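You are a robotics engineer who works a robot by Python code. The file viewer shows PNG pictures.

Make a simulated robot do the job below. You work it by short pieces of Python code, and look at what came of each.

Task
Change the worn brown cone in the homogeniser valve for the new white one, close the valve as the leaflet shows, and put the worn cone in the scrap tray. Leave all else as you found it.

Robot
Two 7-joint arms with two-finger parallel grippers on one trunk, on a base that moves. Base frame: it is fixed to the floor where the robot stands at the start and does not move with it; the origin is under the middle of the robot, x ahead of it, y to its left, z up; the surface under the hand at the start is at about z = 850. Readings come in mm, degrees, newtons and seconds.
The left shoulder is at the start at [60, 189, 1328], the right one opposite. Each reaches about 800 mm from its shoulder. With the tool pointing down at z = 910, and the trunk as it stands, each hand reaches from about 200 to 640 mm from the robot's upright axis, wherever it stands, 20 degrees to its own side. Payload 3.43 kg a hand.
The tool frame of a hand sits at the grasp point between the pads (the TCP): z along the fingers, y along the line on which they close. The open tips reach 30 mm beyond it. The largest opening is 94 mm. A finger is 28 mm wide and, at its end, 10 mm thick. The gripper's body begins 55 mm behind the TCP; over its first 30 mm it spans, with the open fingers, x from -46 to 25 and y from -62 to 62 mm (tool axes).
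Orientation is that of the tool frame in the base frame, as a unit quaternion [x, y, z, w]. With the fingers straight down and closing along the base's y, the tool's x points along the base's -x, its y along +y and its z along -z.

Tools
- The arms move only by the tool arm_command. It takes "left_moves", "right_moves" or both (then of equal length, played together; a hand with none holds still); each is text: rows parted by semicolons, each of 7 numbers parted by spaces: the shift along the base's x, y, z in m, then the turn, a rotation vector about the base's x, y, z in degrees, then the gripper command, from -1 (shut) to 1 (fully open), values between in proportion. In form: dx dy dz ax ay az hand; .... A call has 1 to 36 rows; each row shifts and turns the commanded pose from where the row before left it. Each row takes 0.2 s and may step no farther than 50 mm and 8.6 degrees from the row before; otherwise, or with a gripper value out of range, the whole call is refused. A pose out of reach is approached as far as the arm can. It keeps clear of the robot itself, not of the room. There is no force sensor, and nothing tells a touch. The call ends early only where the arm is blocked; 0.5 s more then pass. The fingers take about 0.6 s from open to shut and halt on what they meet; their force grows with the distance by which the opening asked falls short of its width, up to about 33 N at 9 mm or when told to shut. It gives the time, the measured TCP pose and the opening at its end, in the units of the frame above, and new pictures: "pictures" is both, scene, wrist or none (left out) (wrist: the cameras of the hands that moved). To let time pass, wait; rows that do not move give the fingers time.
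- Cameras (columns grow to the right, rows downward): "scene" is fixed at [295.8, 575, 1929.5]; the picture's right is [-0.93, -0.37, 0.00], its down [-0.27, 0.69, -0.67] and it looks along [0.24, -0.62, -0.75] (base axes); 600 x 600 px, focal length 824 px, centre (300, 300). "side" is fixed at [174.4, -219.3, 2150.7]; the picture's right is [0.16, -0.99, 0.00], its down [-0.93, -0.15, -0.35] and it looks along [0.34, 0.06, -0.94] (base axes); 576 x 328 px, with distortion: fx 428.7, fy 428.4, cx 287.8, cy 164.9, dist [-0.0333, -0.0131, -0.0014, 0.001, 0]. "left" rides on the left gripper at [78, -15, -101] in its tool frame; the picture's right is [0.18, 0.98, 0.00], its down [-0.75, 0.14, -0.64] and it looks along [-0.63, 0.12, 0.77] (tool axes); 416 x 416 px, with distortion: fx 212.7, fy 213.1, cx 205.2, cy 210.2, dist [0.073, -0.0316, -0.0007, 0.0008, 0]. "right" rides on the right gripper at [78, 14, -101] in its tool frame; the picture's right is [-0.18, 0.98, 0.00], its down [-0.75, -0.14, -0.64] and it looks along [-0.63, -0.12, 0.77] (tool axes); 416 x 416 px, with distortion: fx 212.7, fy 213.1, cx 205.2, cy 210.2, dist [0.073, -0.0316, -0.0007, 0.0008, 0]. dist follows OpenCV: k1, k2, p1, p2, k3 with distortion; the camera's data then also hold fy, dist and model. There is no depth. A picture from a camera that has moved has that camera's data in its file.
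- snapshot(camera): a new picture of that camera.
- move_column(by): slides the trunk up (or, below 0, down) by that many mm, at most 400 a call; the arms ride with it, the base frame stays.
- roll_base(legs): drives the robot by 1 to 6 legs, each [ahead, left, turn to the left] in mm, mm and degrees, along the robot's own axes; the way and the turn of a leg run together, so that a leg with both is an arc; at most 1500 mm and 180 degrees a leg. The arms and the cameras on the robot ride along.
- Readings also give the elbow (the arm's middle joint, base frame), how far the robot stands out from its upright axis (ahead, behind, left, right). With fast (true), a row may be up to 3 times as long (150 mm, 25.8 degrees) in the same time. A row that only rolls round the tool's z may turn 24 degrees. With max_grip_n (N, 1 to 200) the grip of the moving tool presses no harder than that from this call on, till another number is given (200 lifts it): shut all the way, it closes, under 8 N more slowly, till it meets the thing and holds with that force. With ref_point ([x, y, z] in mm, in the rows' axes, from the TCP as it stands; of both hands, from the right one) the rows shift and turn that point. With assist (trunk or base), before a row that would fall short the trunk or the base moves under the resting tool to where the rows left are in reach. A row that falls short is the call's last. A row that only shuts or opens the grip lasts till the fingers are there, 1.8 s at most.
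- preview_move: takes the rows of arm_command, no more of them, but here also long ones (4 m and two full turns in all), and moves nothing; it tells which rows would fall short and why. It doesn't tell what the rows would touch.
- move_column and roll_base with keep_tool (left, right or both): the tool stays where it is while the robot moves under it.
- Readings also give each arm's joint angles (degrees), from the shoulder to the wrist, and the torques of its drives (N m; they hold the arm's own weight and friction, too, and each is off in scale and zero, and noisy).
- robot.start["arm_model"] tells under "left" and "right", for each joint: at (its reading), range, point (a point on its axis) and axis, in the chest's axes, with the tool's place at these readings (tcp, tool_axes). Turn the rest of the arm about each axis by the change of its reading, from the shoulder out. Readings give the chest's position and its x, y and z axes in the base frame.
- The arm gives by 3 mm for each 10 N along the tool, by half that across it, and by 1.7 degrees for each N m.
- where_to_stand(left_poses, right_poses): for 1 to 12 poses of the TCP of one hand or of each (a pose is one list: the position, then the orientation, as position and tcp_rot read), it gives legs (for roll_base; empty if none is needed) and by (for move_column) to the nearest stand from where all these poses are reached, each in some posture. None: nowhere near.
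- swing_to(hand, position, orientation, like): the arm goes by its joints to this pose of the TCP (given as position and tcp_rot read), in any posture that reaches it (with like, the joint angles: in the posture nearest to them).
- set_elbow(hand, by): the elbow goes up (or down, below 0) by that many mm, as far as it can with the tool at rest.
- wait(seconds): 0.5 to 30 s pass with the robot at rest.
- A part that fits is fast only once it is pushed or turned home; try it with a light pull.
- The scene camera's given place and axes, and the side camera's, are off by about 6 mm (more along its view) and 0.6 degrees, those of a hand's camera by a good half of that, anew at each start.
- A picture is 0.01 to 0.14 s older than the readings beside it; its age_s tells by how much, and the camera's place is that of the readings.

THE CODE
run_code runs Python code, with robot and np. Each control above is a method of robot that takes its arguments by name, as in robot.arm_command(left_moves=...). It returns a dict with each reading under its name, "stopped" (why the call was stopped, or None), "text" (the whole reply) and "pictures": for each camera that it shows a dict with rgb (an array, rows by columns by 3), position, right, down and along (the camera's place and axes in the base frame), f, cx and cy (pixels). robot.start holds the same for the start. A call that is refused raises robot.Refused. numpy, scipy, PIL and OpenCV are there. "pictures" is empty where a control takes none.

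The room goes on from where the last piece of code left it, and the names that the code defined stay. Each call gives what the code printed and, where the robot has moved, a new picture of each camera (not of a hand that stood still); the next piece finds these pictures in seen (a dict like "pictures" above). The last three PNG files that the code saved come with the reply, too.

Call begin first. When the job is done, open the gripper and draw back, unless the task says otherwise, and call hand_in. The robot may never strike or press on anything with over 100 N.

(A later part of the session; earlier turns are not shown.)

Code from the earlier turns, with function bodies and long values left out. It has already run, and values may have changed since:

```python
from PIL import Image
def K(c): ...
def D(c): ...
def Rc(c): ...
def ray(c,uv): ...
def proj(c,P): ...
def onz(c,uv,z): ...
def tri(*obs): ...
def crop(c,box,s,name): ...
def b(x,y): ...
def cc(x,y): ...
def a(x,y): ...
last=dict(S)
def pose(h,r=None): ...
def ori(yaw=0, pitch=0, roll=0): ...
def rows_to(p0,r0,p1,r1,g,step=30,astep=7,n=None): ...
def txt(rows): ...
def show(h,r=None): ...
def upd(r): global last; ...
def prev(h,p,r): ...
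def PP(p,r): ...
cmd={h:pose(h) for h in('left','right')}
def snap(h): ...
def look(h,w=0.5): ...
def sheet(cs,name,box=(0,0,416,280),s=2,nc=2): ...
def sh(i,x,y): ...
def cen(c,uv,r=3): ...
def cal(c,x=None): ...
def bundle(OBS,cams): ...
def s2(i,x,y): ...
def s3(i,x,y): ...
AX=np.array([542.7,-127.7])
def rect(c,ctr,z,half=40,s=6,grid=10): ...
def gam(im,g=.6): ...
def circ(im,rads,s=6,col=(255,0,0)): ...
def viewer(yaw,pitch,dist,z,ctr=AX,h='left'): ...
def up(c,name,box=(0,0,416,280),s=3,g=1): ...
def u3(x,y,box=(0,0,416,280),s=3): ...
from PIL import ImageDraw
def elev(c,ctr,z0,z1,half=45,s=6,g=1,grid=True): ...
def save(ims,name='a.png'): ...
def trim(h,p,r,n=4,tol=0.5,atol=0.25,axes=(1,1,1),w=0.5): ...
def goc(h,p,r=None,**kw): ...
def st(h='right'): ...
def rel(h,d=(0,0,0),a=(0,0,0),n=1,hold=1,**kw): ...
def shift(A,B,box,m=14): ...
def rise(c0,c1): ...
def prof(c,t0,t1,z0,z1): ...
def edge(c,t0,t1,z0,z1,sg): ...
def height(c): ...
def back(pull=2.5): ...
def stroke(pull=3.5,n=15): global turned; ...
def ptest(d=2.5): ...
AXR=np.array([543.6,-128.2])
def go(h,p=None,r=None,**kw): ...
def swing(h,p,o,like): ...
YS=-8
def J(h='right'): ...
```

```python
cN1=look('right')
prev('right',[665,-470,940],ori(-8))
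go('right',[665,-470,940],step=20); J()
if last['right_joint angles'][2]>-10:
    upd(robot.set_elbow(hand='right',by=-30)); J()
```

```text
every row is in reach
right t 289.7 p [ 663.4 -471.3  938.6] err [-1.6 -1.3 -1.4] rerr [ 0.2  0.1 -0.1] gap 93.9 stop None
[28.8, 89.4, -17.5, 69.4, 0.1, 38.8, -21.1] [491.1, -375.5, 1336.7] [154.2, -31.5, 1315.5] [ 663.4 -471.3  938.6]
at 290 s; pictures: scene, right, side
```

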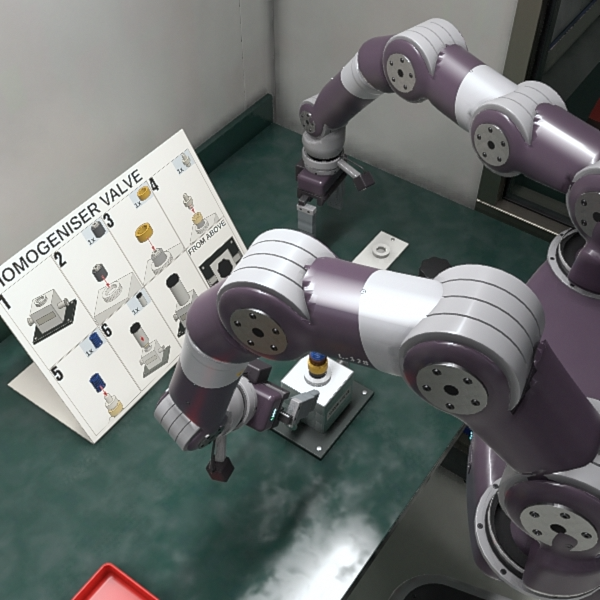

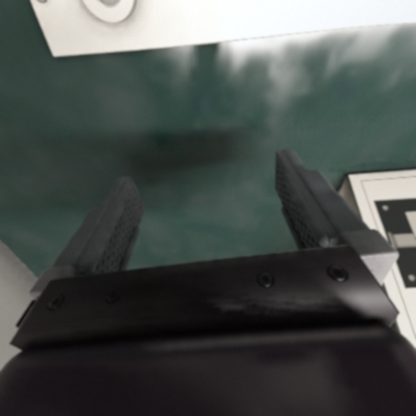

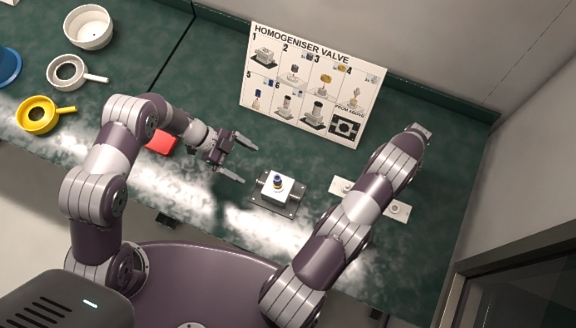

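```python
go('right',[600,-400,1020],step=20); J()
r=upd(robot.move_column(by=-70,keep_tool='both')); print(r['text'])
show('right'); show('left')
```

```text
right t 291.6 p [ 599.2 -398.6 1019.5] err [-0.8  1.4 -0.5] rerr [ 0.1  0.1 -0.1] gap 93.9 stop None
[24.5, 63.4, -12.3, 105.7, 0.1, 23.3, -16.8] [471.1, -339.7, 1459.1] [154.2, -31.3, 1315.5] [ 599.2 -398.6 1019.5]
t: 293.4
left_position: [570.2, -22.3, 1031.6]
left_tcp_rot: [0.694, 0.585, -0.322, 0.269]
left_finger_gap: 94.1
left_joint angles: [-3.3, 39.5, 24.6, 96.1, 68.5, 54.6, -155.3]
left_joint torques: [-0.8, -12.55, -8.14, -2.44, 0.44, 0.86, -0.05]
left_elbow: [471.6, 138.9, 1406.8]
right_position: [599.1, -398.7, 1019.8]
right_tcp_rot: [0.071, 0.997, 0.001, -0.001]
right_finger_gap: 93.9
right_joint angles: [24.6, 54.9, -16.0, 110.0, 0.1, 31.1, -16.8]
right_joint torques: [0.62, -14.04, -7.35, -3.18, 0.01, -0.07, -0.07]
right_elbow: [446.4, -325.5, 1435.6]
trunk travel left (down, up): [-818.0, 172.0]
robot x, y, heading: [151.0, -30.1, -0.3]
stands out: [503.0, 261.0, 257.0, 430.0]
chest position: [155.1, -30.2, 1246.0]
chest axes: [[1.0, -0.0047, -0.0022], [0.0047, 1.0, 0.0007], [0.0022, -0.0008, 1.0]]
right t 293.4 p [ 599.1 -398.7 1019.8] err [-0.9  1.3 -0.2] rerr [ 0.1  0.1 -0.1] gap 93.9 stop None
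left t 293.4 p [ 570.2  -22.3 1031.6] err [-5.9  2.1  1.8] rerr [0.4 0.1 0.2] gap 94.1 stop None
at 293 s; pictures: scene, right, side
```

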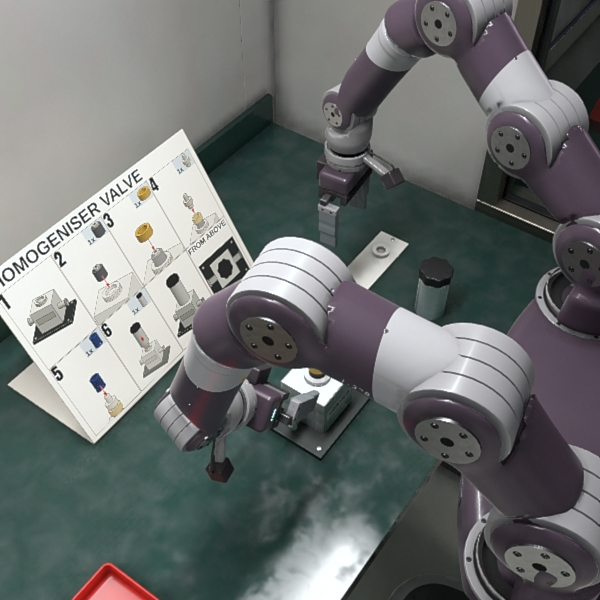

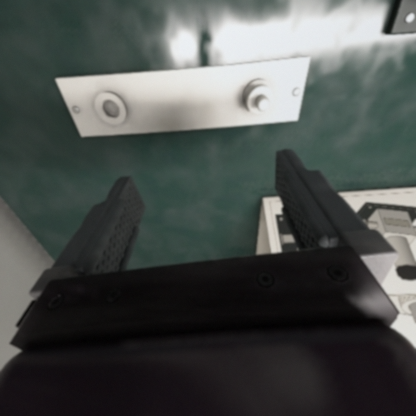

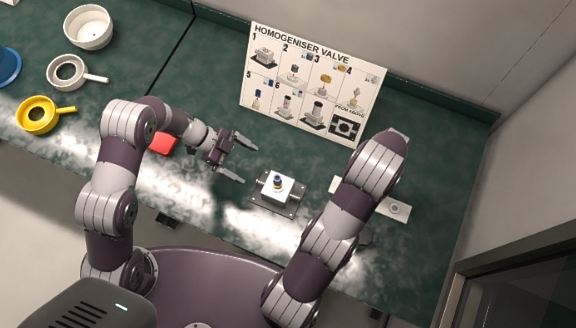

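```python
cmd['left']=pose('left')
rel('left',(-4,-28,-8),n=4,hold=2); show('left')
go('right',[560,-300,1085],step=20,g=0.05)
go('right',[*AXR,1085],step=20); J()
goc('right',[*AXR,1055],step=10); J()
cl=look('left'); cr=look('right')
def cropc(c,P,half=60,s=6,g=1,marks=()):
    u,v=proj(cal(c),P)[0]; x0,y0=int(u-half),int(v-half)
    im=Image.fromarray(gam(c['rgb'],g)).crop((x0,y0,x0+2*half,y0+2*half)).resize((2*half*s,2*half*s),Image.BICUBIC); dr=ImageDraw.Draw(im)
    for M,col in marks:
        q=(proj(cal(c),M)-[x0,y0]+.5)*s
        if len(q)>1: dr.line([tuple(a) for a in q],fill=col)
        else: dr.ellipse([q[0,0]-2,q[0,1]-2,q[0,0]+2,q[0,1]+2],outline=col)
    return np.array(im.rotate(180))
def ring(ctr,z,r_,rot=None):
    t=np.linspace(0,2*np.pi,49); return np.c_[ctr[0]+r_*np.cos(t),ctr[1]+r_*np.sin(t),np.full(49,z)]
save([elev(cl,AX,915,1060,half=32),cropc(cr,[*AXR,1000],60,7,marks=[(ring(AXR,1017,10.5),'red'),(ring(AXR,946,20.5),'red'),(ring(AXR,975,15),'red')])])
```

```text
left t 294.8 p [ 567.5  -48.4 1024.9] err [1.3 1.9 1.3] rerr [-0.4 -0.   0. ] gap 94.1 stop None
right t 296.8 p [ 561.2 -298.4 1085.3] err [1.2 1.6 0.3] rerr [ 0.   0.2 -0.1] gap 49.2 stop None
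right t 299.6 p [ 543.4 -128.1 1083.4] err [-0.2  0.1 -1.6] rerr [ 0.   0.2 -0.1] gap 49.2 stop None
[-15.5, 34.5, -11.7, 128.5, 0.1, 28.8, 23.2] [386.5, -169.6, 1511.5] [154.0, -30.1, 1245.0] [ 543.4 -128.1 1083.4]
right t 300.5 p [ 544.6 -127.4 1052.9] err [ 1.   0.8 -2.1] rerr [ 0.   0.2 -0.1] gap 49.2 stop None
trim 3 right t 304.0 p [ 543.2 -127.2 1054.9] err [-0.4  1.  -0.1] rerr [-0.4 -0.3 -0.1] gap 49.2 stop None
[-15.9, 37.6, -9.3, 128.4, -0.9, 22.9, 24.6] [406.6, -166.6, 1496.4] [154.0, -30.2, 1245.0] [ 543.2 -127.2 1054.9]
at 305 s; pictures: scene, right, left, side, a.png
```

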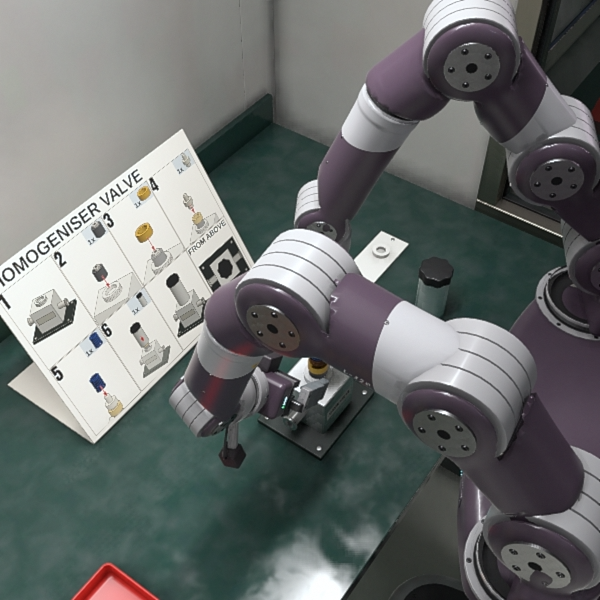

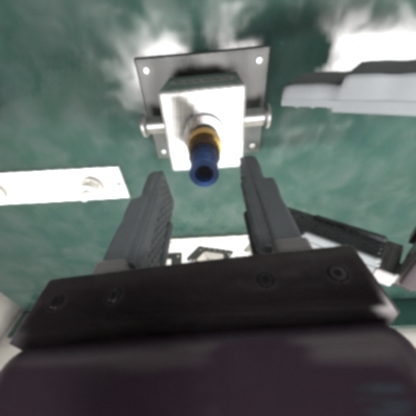

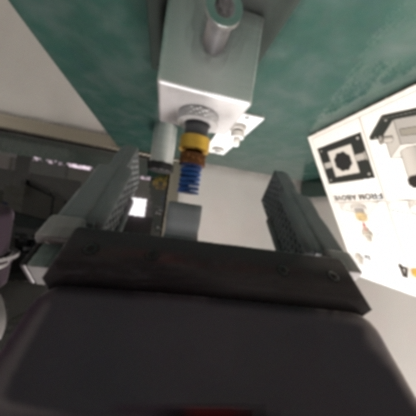

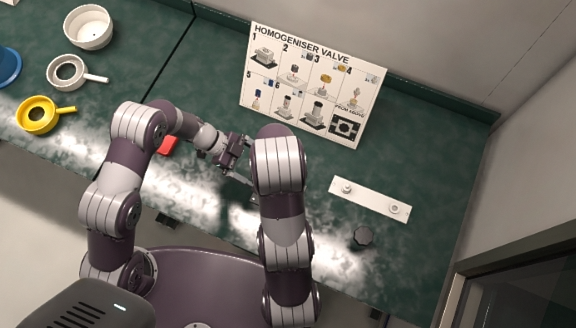

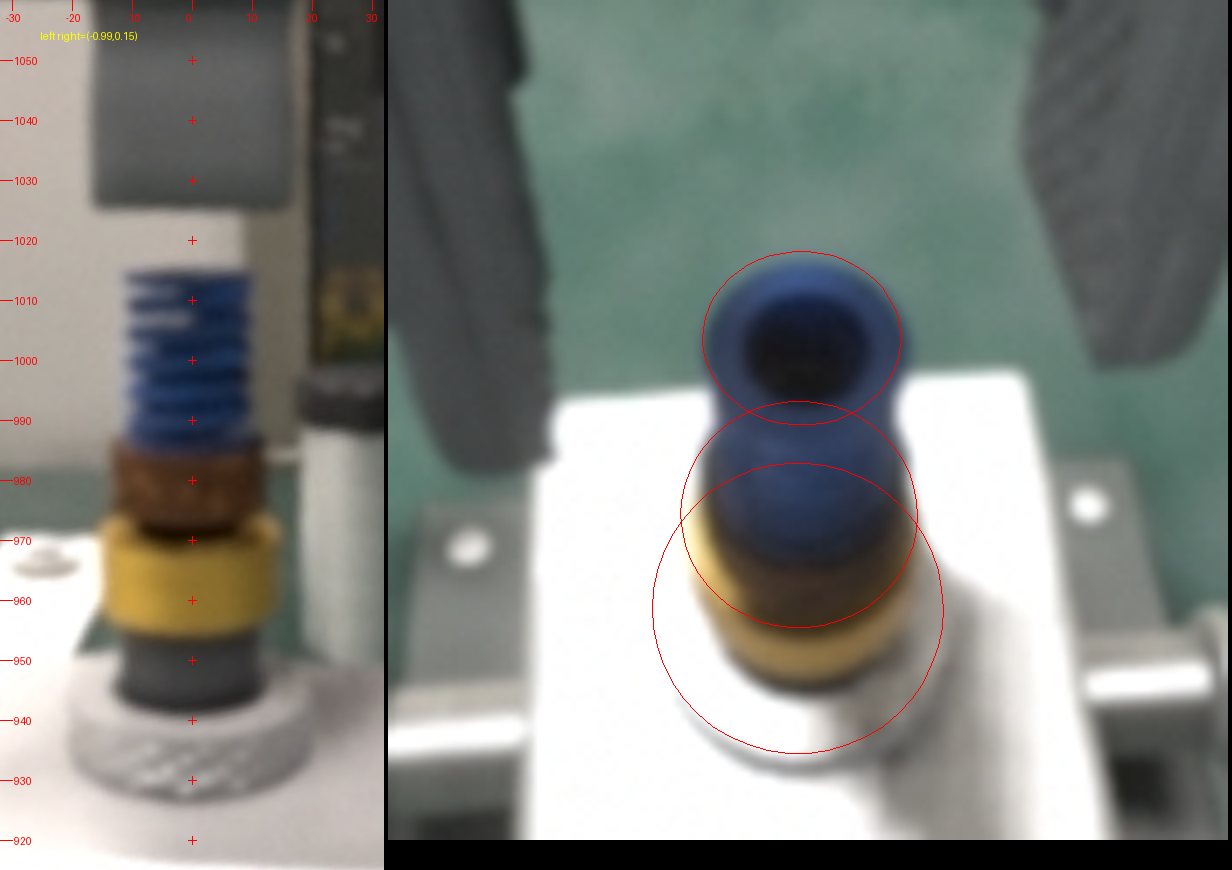

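```python
clStack=cl
goc('right',[*AXR,1028],step=8); 
go('right',g=-0.3); c1=look('left'); r1=look('right'); st()
go('right',g=-1,max_grip_n=12); c2=look('left',1.0); r2=look('right'); st(); SPRG=pose('right')
rel('right',(0,0,6),n=4,hold=2); c3=look('left'); r3=look('right'); st()
save([elev(c,AX,935,1045,half=28) for c in(c1,c2,c3)])
def cropt(c,box=(155,90,255,210),s=5,g=.8):
    im=Image.fromarray(gam(c['rgb'],g)).crop(box); return np.array(im.resize((im.width*s,im.height*s),Image.BICUBIC).rotate(180))
save([cropt(c) for c in(r1,r2,r3)],'b.png')
```

```text
right t 306.2 p [ 541.7 -127.9 1029.5] err [-1.9  0.3  1.5] rerr [-0.3 -0.3 -0. ] gap 49.2 stop None
trim 3 right t 309.8 p [ 542.2 -129.  1026.1] err [-1.4 -0.8 -1.9] rerr [ 0.1 -0.   0.4] gap 49.2 stop None
right t 310.4 p [ 541.7 -128.2 1027.2] err [-1.9  0.  -0.8] rerr [ 0.1 -0.   0.4] gap 33.1 stop None
p [ 541.7 -128.3 1027.2] yaw -7.6 gap 33.1 tq [0.47, -11.28, -6.33, -2.65, -0.03, -0.08, -0.03] 
right t 313.2 p [ 542.8 -128.9 1027.5] err [-0.8 -0.7 -0.5] rerr [0.  0.  0.5] gap 21.2 stop None
p [ 543.2 -129.  1027.4] yaw -7.6 gap 21.2 tq [0.36, -11.79, -6.43, -2.1, -0.01, -0.11, -0.04] 
p [ 543.2 -129.8 1032.8] yaw -7.6 gap 21.2 tq [0.48, -11.55, -6.31, -2.65, -0.06, -0.11, -0.05]
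at 317 s; pictures: scene, right, side, a.png, b.png
```

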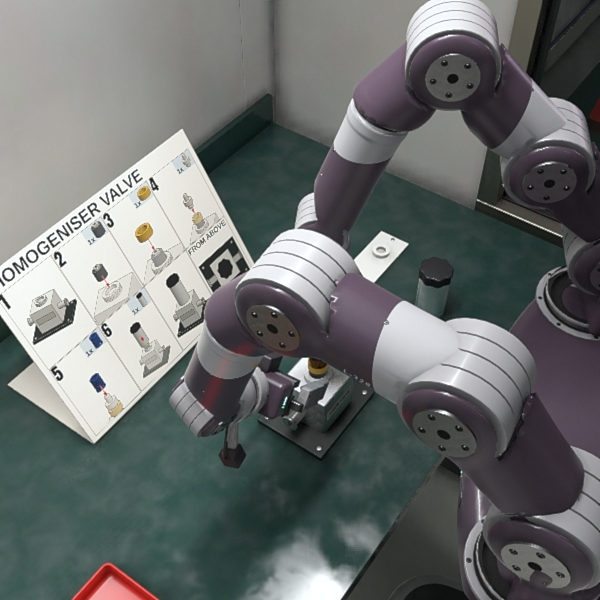

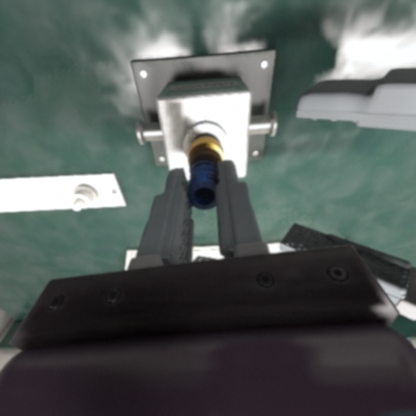

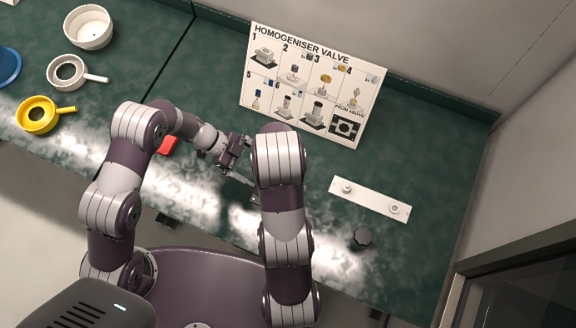

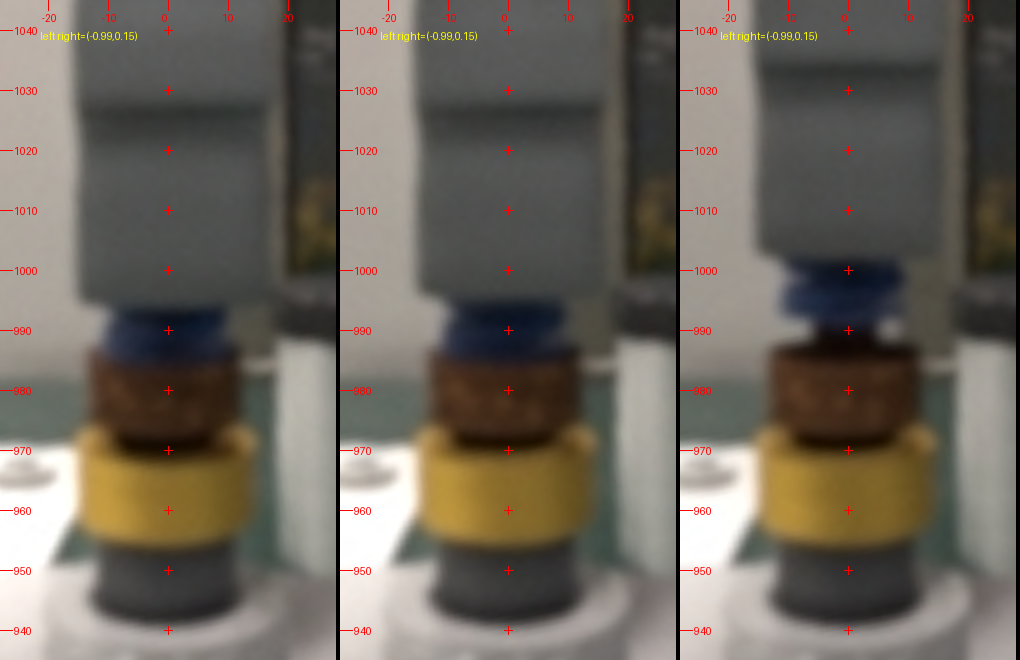

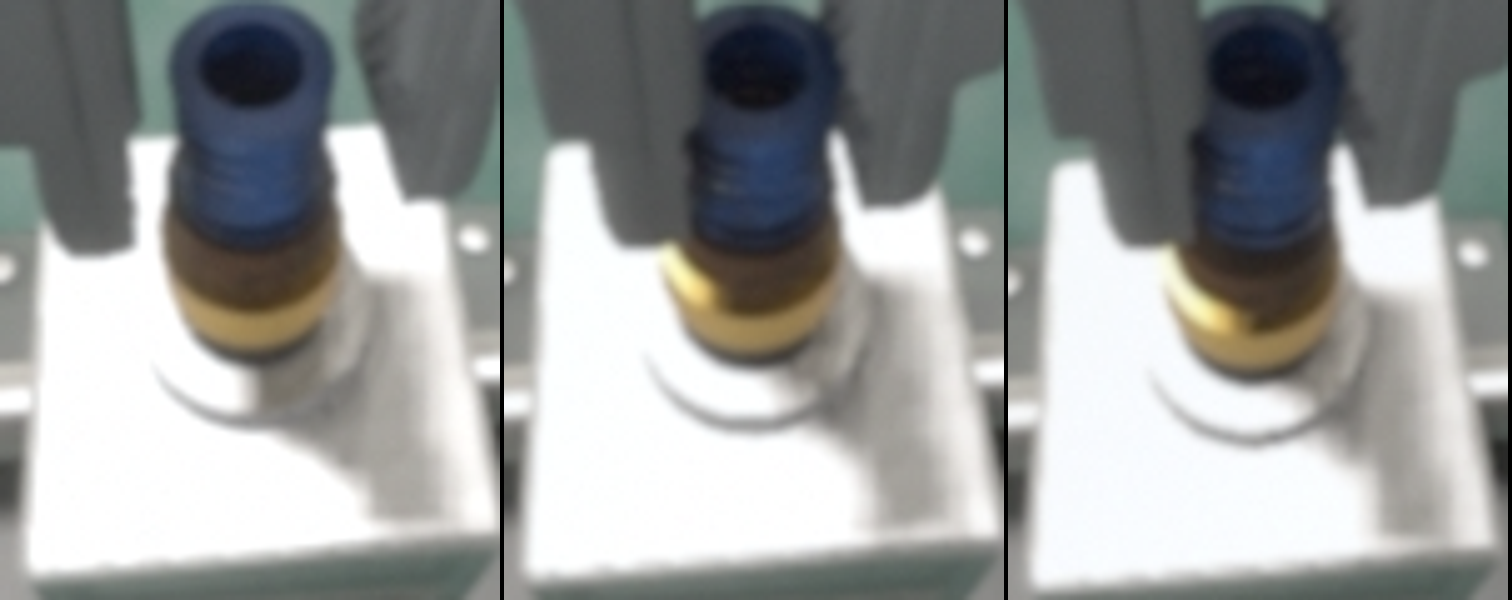

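```python
rel('right',(0,0,8),n=5,hold=2); c4=look('left'); r4=look('right'); st()
rel('right',(0,0,14),n=7,hold=2); c5=look('left'); r5=look('right'); st()
save([elev(c,AX,935,1045,half=28) for c in(c4,c5)]+[cropt(r4),cropt(r5)])
```

```text
p [ 543.  -129.7 1041.7] yaw -7.6 gap 21.2 tq [0.19, -11.25, -6.17, -2.76, -0.05, -0.12, -0.07] 
p [ 543.1 -129.  1055.4] yaw -7.6 gap 21.2 tq [0.0, -11.28, -6.87, -2.75, -0.08, -0.06, -0.06]
at 323 s; pictures: scene, right, side, a.png
```

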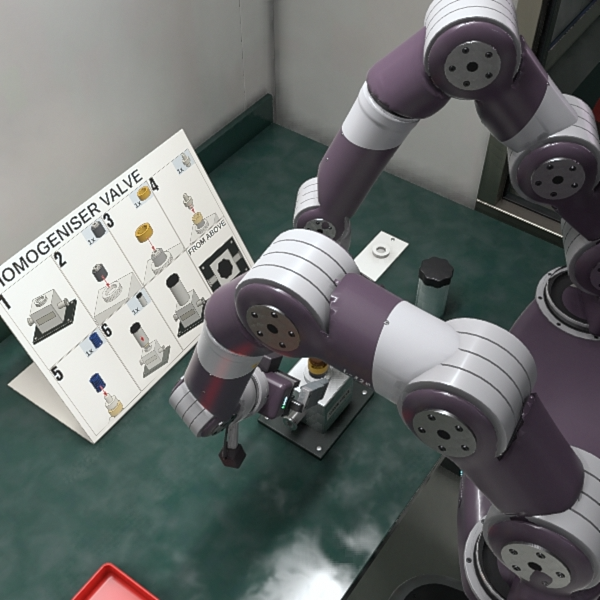

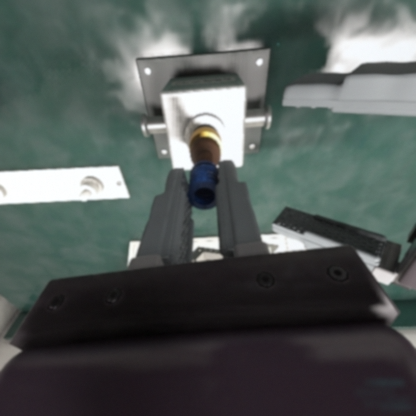

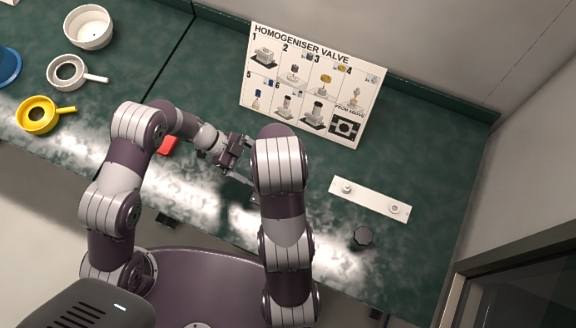

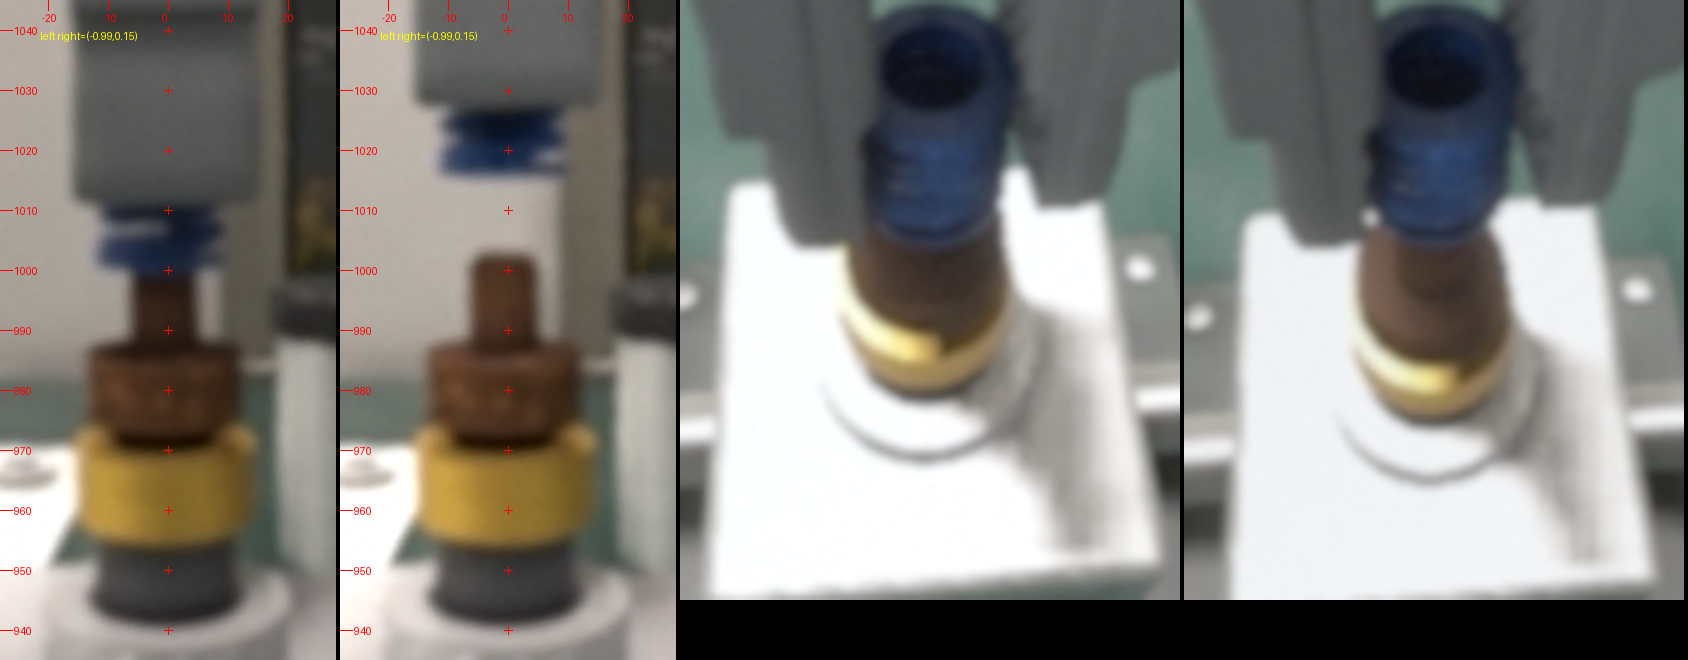

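```python
clConeOld=c5; rSprOver=r5; rSprOn=r2; rSprMid=r4
def trim2(h,p,r,n=1,k=0.9,amin=0.35):
    # one correction from a reading, only where the error exceeds the noise
    for i in range(n):
        upd(robot.wait(seconds=0.5)); pm,rm=pose(h); e=np.array(p)-pm; a=(r*rm.inv()).as_rotvec(degrees=True)
        e=np.where(np.abs(e)>1.0,e*k,0); a=np.where(np.abs(a)>amin,a*0.7,0)
        if not e.any() and not a.any(): break
        rel(h,e,a)
    cmd[h]=(np.array(p,float),r); show(h)
def touch(h,zmin,step=1.0,thr=1.8):
    # go down in small steps till the measured height stops following
    zs=[]
    while cmd[h][0][2]>zmin:
        rel(h,(0,0,-step),hold=2); z=pose(h)[0][2]; zs.append(z); print('cmd %.1f'%cmd[h][0][2],end=' '); st(h)
        k=int(round(thr/step))
        if len(zs)>k and abs(zs[-1]-zs[-1-k])<0.35 and abs(zs[-1]-zs[-2])<0.2: return True
    return False
SPXY=np.array([571,-413.])
rel('right',(0,0,15),n=3)
go('right',[565,-300,1060],step=20); go('right',[*SPXY,990],step=20); go('right',[*SPXY,910],step=12); trim2('right',[*SPXY,910],ori(YS)); J()
rP=look('right')
print(touch('right',888))
save([cropt(rP),cropt(look('right'))])
```

```text
right t 326.3 p [ 564.1 -300.3 1058.2] err [-0.9 -0.3 -1.8] rerr [0.  0.  0.4] gap 21.2 stop None
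right t 328.3 p [ 569.2 -413.9  988.1] err [-1.8 -0.9 -1.9] rerr [0.1 0.1 0.5] gap 21.2 stop None
right t 330.2 p [ 568.2 -413.9  909.2] err [-2.8 -0.9 -0.8] rerr [ 0.1 -0.   0.4] gap 21.2 stop None
right t 331.1 p [ 573.2 -412.   909.3] err [ 2.2  1.  -0.7] rerr [ 0.1  0.1 -0. ] gap 21.2 stop None
[28.0, 62.7, -1.4, 102.0, 0.2, 16.8, -20.4] [476.2, -358.9, 1366.7] [154.4, -31.2, 1246.2] [ 573.2 -412.   909.3]
cmd 909.0 p [ 573.3 -412.1  909.5] yaw -8.1 gap 21.2 tq [0.5, -14.54, -7.39, -2.23, 0.01, -0.11, -0.03] 
cmd 908.0 p [ 571.8 -412.6  908. ] yaw -8.1 gap 21.2 tq [-0.03, -14.87, -7.73, -2.32, -0.06, -0.04, -0.02] 
cmd 907.0 p [ 570.8 -411.8  906.9] yaw -8.1 gap 21.2 tq [0.26, -14.95, -7.35, -1.58, -0.04, -0.09, -0.06] 
cmd 906.0 p [ 572.5 -412.8  905.8] yaw -8.1 gap 21.2 tq [0.39, -15.07, -7.52, -1.93, -0.09, -0.12, -0.02] 
cmd 905.0 p [ 572.7 -413.   905.3] yaw -8.1 gap 21.2 tq [-0.05, -14.47, -7.36, -2.54, -0.09, -0.04, -0.02] 
cmd 904.0 p [ 571.3 -411.7  904.9] yaw -8.1 gap 21.2 tq [0.21, -14.81, -7.5, -1.93, -0.03, -0.1, -0.04] 
cmd 903.0 p [ 572.2 -410.9  902.2] yaw -8.1 gap 21.2 tq [0.12, -14.64, -7.35, -2.17, 0.04, -0.08, -0.09] 
cmd 902.0 p [ 572.5 -411.2  901.7] yaw -8.1 gap 21.2 tq [-0.08, -14.78, -7.19, -1.95, -0.11, -0.02, 0.01] 
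cmd 901.0 p [ 572.4 -411.9  901.6] yaw -8.1 gap 21.2 tq [0.38, -14.87, -7.54, -1.7, -0.03, -0.11, -0.03] 
cmd 900.0 p [ 571.  -411.9  899.6] yaw -8.1 gap 21.2 tq [0.2, -14.86, -7.43, -1.97, -0.06, -0.13, -0.03] 
cmd 899.0 p [ 571.1 -411.6  898.9] yaw -8.1 gap 21.2 tq [0.43, -15.28, -7.54, -2.18, -0.05, -0.05, -0.06] 
cmd 898.0 p [ 571.1 -411.6  899. ] yaw -8.1 gap 21.2 tq [0.5, -14.65, -7.31, -1.89, -0.07, -0.07, -0.06] 
cmd 897.0 p [ 570.  -413.2  896.8] yaw -8.1 gap 21.2 tq [0.24, -15.36, -7.58, -2.1, -0.11, -0.14, -0.02] 
cmd 896.0 p [ 571.3 -411.6  896.7] yaw -8.1 gap 21.2 tq [0.67, -14.99, -7.42, -1.96, -0.01, -0.1, -0.01] 
cmd 895.0 p [ 571.4 -412.   894.8] yaw -8.0 gap 21.2 tq [0.59, -14.87, -6.82, -1.76, 0.01, -0.08, -0.08] 
cmd 894.0 p [ 571.4 -412.1  894.8] yaw -8.1 gap 21.2 tq [0.24, -14.45, -7.31, -1.91, -0.01, -0.1, -0.07] 
cmd 893.0 p [ 571.3 -412.1  894.8] yaw -8.1 gap 21.2 tq [0.61, -13.02, -6.43, -1.51, -0.07, 0.02, -0.05] 
True
at 344 s; pictures: scene, right, side, a.png
```

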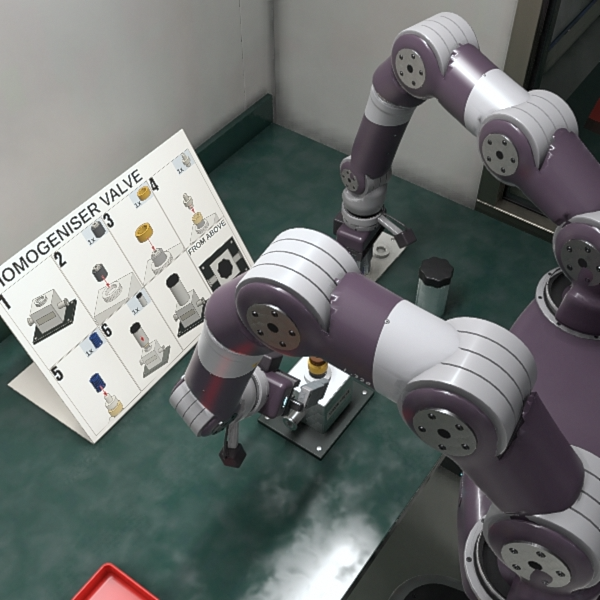

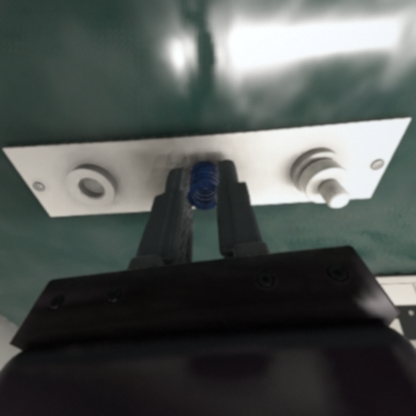

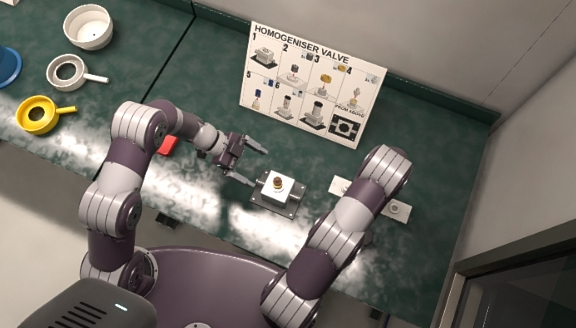

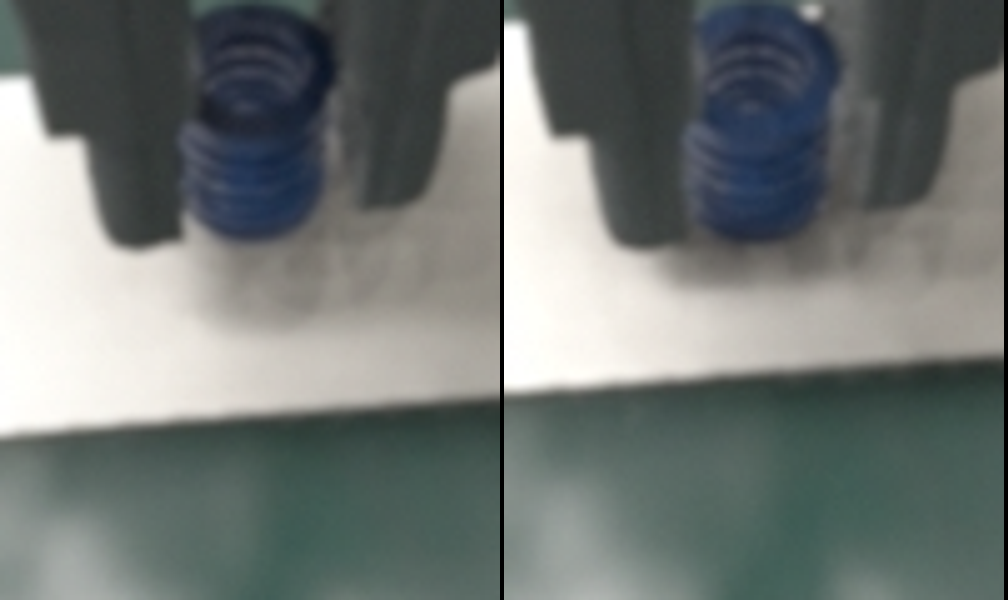

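```python
rel('right',(0,0,1),hold=2); st(); SPP=pose('right'); rSprPark=look('right')
go('right',g=-0.35); go('right',g=-0.05); rS2=look('right'); st()
rel('right',(0,0,45),n=6,hold=1); rS3=look('right'); st()
NEST=np.array([551.,-492.]); NEWC=np.array([592.,-335.])
NV=[];CV=[]
go('right',[*NEST,935],step=15); NV.append(look('right'))
go('right',None,ori(YS+70)); NV.append(look('right'))
go('right',None,ori(YS-70)); NV.append(look('right'))
go('right',[*NEST,945],ori(YS)); J()
save([cropt(c) for c in(rSprPark,rS2,rS3)])
save([circ(rect(c,NEST,862,25,9),[8,16],9) for c in NV],'b.png')
```

```text
p [ 572.1 -413.6  895.3] yaw -8.1 gap 21.2 tq [0.22, -14.11, -7.2, -2.49, -0.1, -0.11, -0.02] 
right t 346.2 p [ 571.7 -413.9  895. ] err [ 0.7 -0.9  1. ] rerr [ 0.2  0.1 -0.1] gap 30.3 stop None
right t 346.8 p [ 572.4 -413.8  894.8] err [ 1.4 -0.8  0.8] rerr [ 0.2  0.2 -0.1] gap 44.3 stop None
p [ 572.3 -413.8  894.8] yaw -8.1 gap 44.3 tq [0.19, -14.72, -7.41, -2.07, -0.06, -0.03, -0.04] 
p [ 573.1 -412.7  937.7] yaw -8.1 gap 44.3 tq [0.07, -14.13, -7.64, -2.34, -0.06, -0.1, -0.02] 
right t 351.1 p [ 551.  -490.1  933.6] err [ 0.   1.9 -1.4] rerr [ 0.4  0.3 -0.1] gap 44.3 stop None
right t 354.0 p [ 553.8 -490.4  934.8] err [ 2.8  1.6 -0.2] rerr [0.2 0.3 0.1] gap 44.3 stop None
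right t 359.3 p [ 551.7 -490.9  934.2] err [ 0.7  1.1 -0.8] rerr [ 0.1 -0.2 -0.2] gap 44.3 stop None
right t 362.4 p [ 552.8 -490.4  945.3] err [1.8 1.6 0.3] rerr [ 0.1  0.1 -0. ] gap 44.3 stop None
[38.3, 56.3, 4.6, 93.8, 0.2, 25.3, -30.7] [435.7, -397.9, 1383.2] [153.8, -31.9, 1245.7] [ 552.8 -490.4  945.3]
at 362 s; pictures: scene, right, side, a.png, b.png
```

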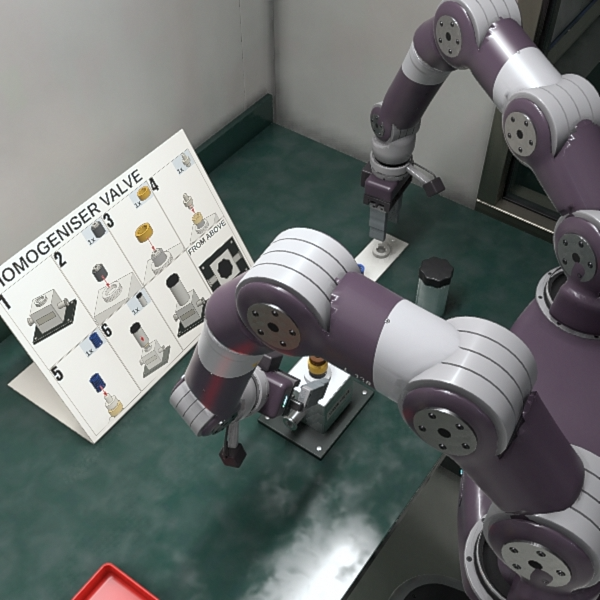

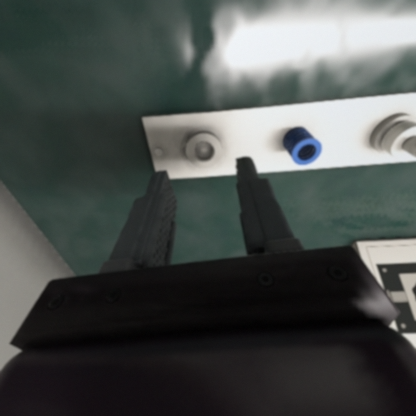

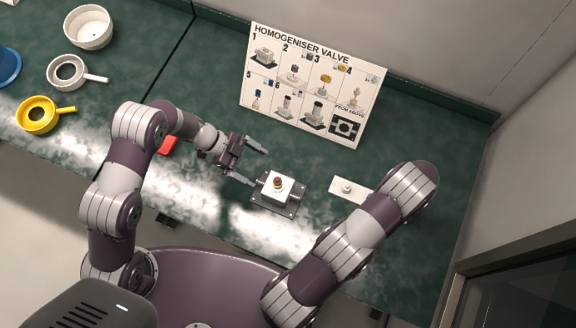

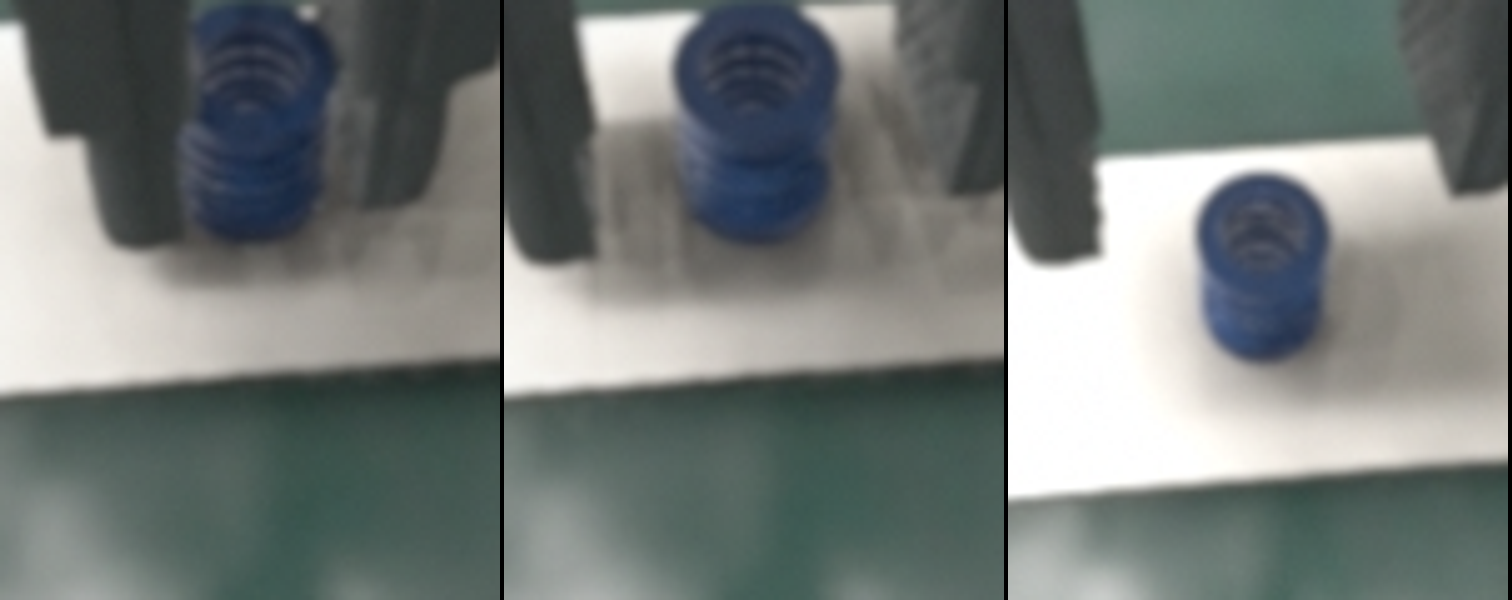

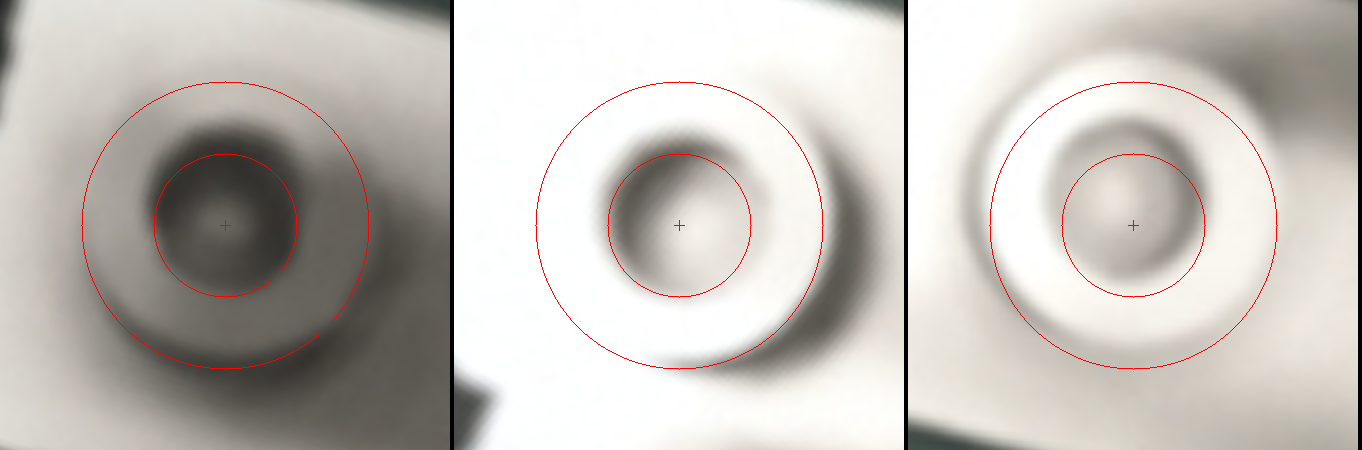

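```python
NEST=np.array([553.,-492.])
go('right',[560,-400,1020],step=20); go('right',[550,-250,1070],step=20); go('right',[*AXR,1065],step=15,g=-0.25)
go('right',[*AXR,1040],step=8); trim2('right',[*AXR,1040],ori(YS)); J()
cl=look('left'); cr=look('right'); st()
save([elev(cl,AX,935,1045,half=28),cropt(cr)])
```

```text
right t 364.1 p [ 561.4 -400.  1019.5] err [ 1.4  0.  -0.5] rerr [ 0.   0.1 -0.4] gap 44.3 stop None
right t 366.1 p [ 550.9 -248.4 1070.8] err [0.9 1.6 0.8] rerr [-0.1  0.  -0.4] gap 44.3 stop None
right t 368.9 p [ 545.8 -126.5 1064.3] err [ 2.2  1.7 -0.7] rerr [-0.1  0.4 -0.3] gap 35.1 stop None
right t 370.0 p [ 545.9 -127.4 1038.5] err [ 2.3  0.8 -1.5] rerr [-0.1  0.4 -0.3] gap 35.1 stop None
right t 371.1 p [ 543.6 -126.9 1040.7] err [0.  1.3 0.7] rerr [ 0.1 -0.2 -0.4] gap 35.1 stop None
[-15.8, 29.7, 10.3, 117.6, 0.1, 21.9, 23.8] [411.0, -161.6, 1482.9] [152.8, -30.5, 1246.6] [ 543.6 -126.9 1040.7]
p [ 543.8 -126.9 1040.5] yaw -8.4 gap 35.1 tq [0.32, -11.08, -7.04, -2.73, -0.05, -0.05, -0.07]
at 372 s; pictures: scene, right, side, a.png
```

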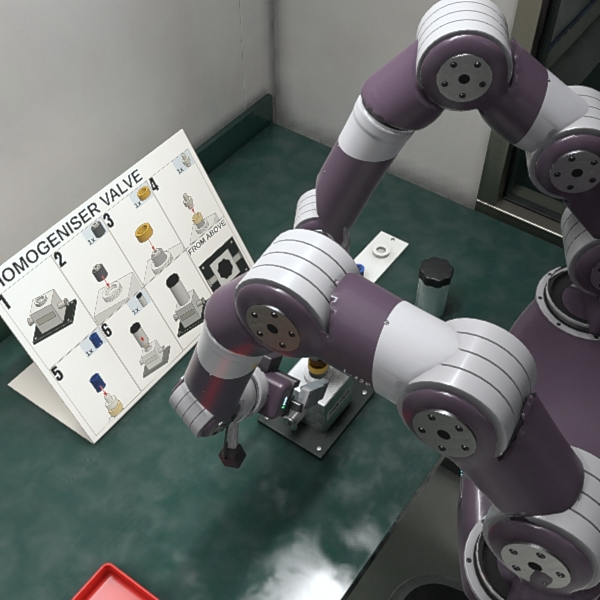

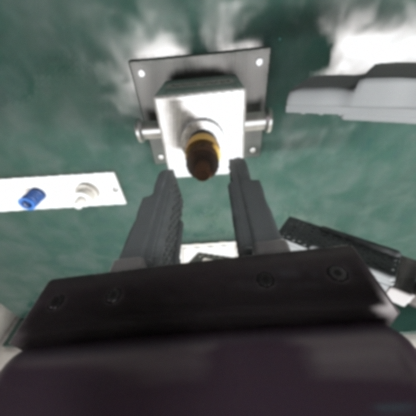

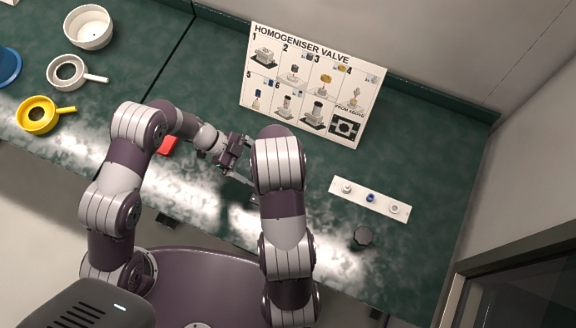

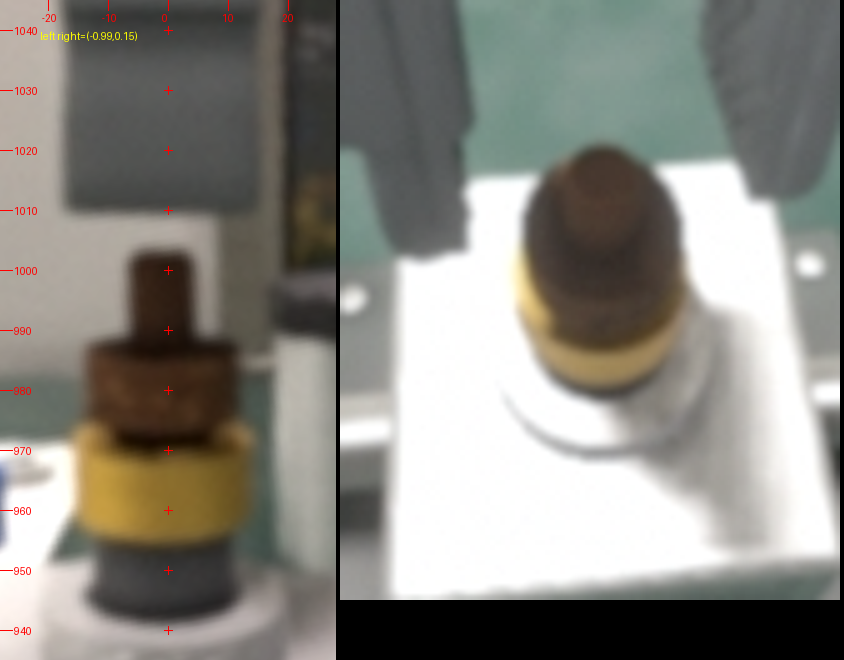

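```python
rel('right',(0,-1.4,-20.5),n=8,hold=2)
go('right',g=-0.55)
cl=look('left'); cr=look('right'); st()
save([elev(cl,AX,935,1045,half=28),cropt(cr,g=.6)])
```

```text
right t 375.1 p [ 543.5 -129.  1020.1] err [-0.1  0.6  0.6] rerr [ 0.1  0.1 -0.3] gap 23.2 stop None
p [ 543.3 -130.5 1019.3] yaw -8.3 gap 21.4 tq [0.46, -11.1, -7.22, -2.34, -0.11, -0.08, 0.01]
at 376 s; pictures: scene, right, side, a.png
```

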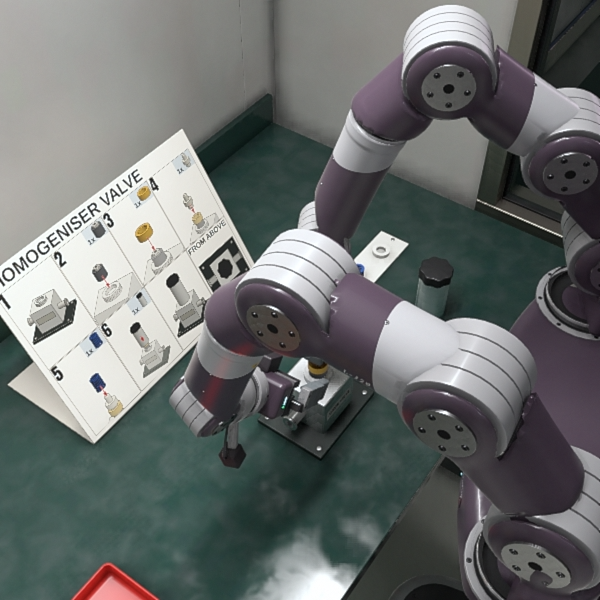

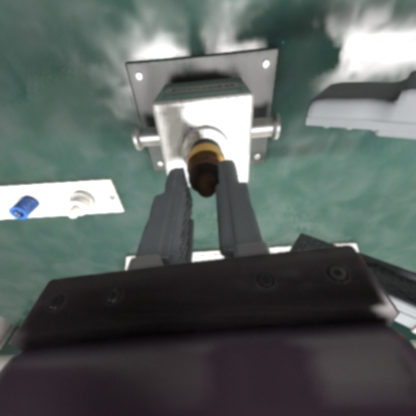

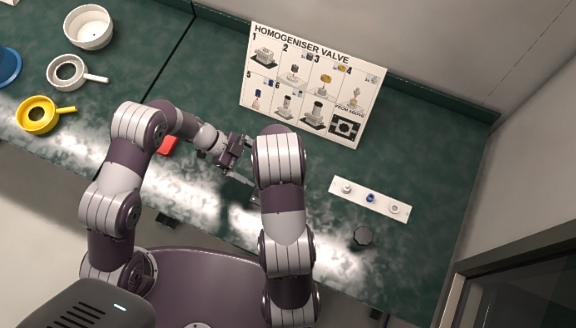

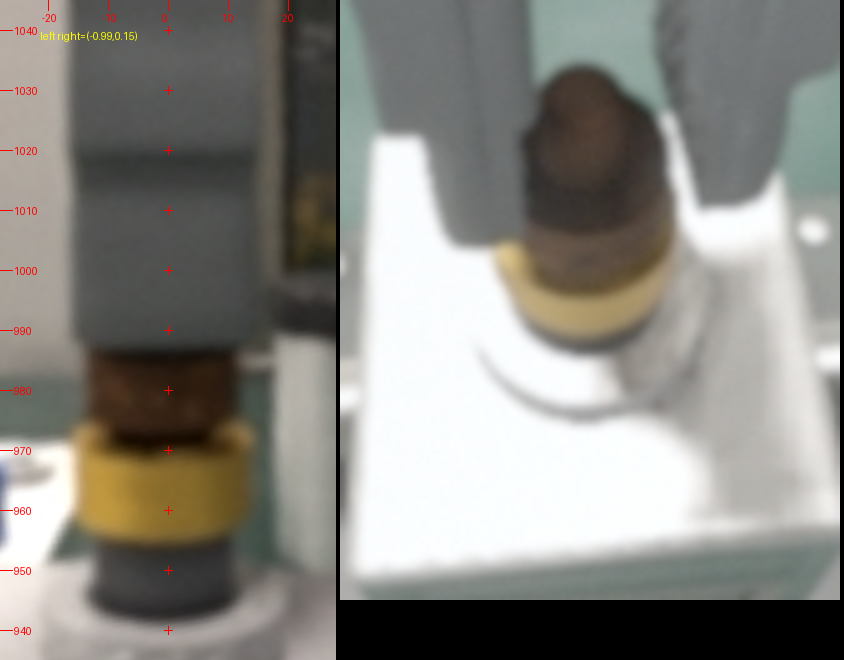

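```python
rel('right',(0,0.9,-0.5),hold=2); r0=look('right'); st()
go('right',g=-1,max_grip_n=12); c1=look('left',1.0); r1=look('right'); st(); CONEG=pose('right')
rel('right',(0,0,4),n=4,hold=2); c2=look('left'); r2=look('right'); st()
save([elev(c,AX,935,1045,half=28) for c in(c1,c2)])
save([cropt(c,g=.6) for c in(r0,r1,r2)],'b.png')
```

```text
p [ 543.6 -129.4 1019.5] yaw -8.3 gap 21.4 tq [0.06, -10.99, -6.89, -2.01, -0.08, -0.11, -0.05] 
right t 378.5 p [ 544.1 -129.3 1019.9] err [ 0.5 -0.6  0.9] rerr [ 0.3 -0.1 -0.3] gap 10.8 stop None
p [ 543.9 -129.4 1019.9] yaw -8.3 gap 10.8 tq [0.36, -10.19, -5.97, -1.93, -0.1, -0.02, -0.07] 
p [ 543.6 -127.6 1022.7] yaw -8.3 gap 10.8 tq [0.44, -11.17, -7.07, -2.48, -0.09, -0.09, -0.05]
at 382 s; pictures: scene, right, side, a.png, b.png
```

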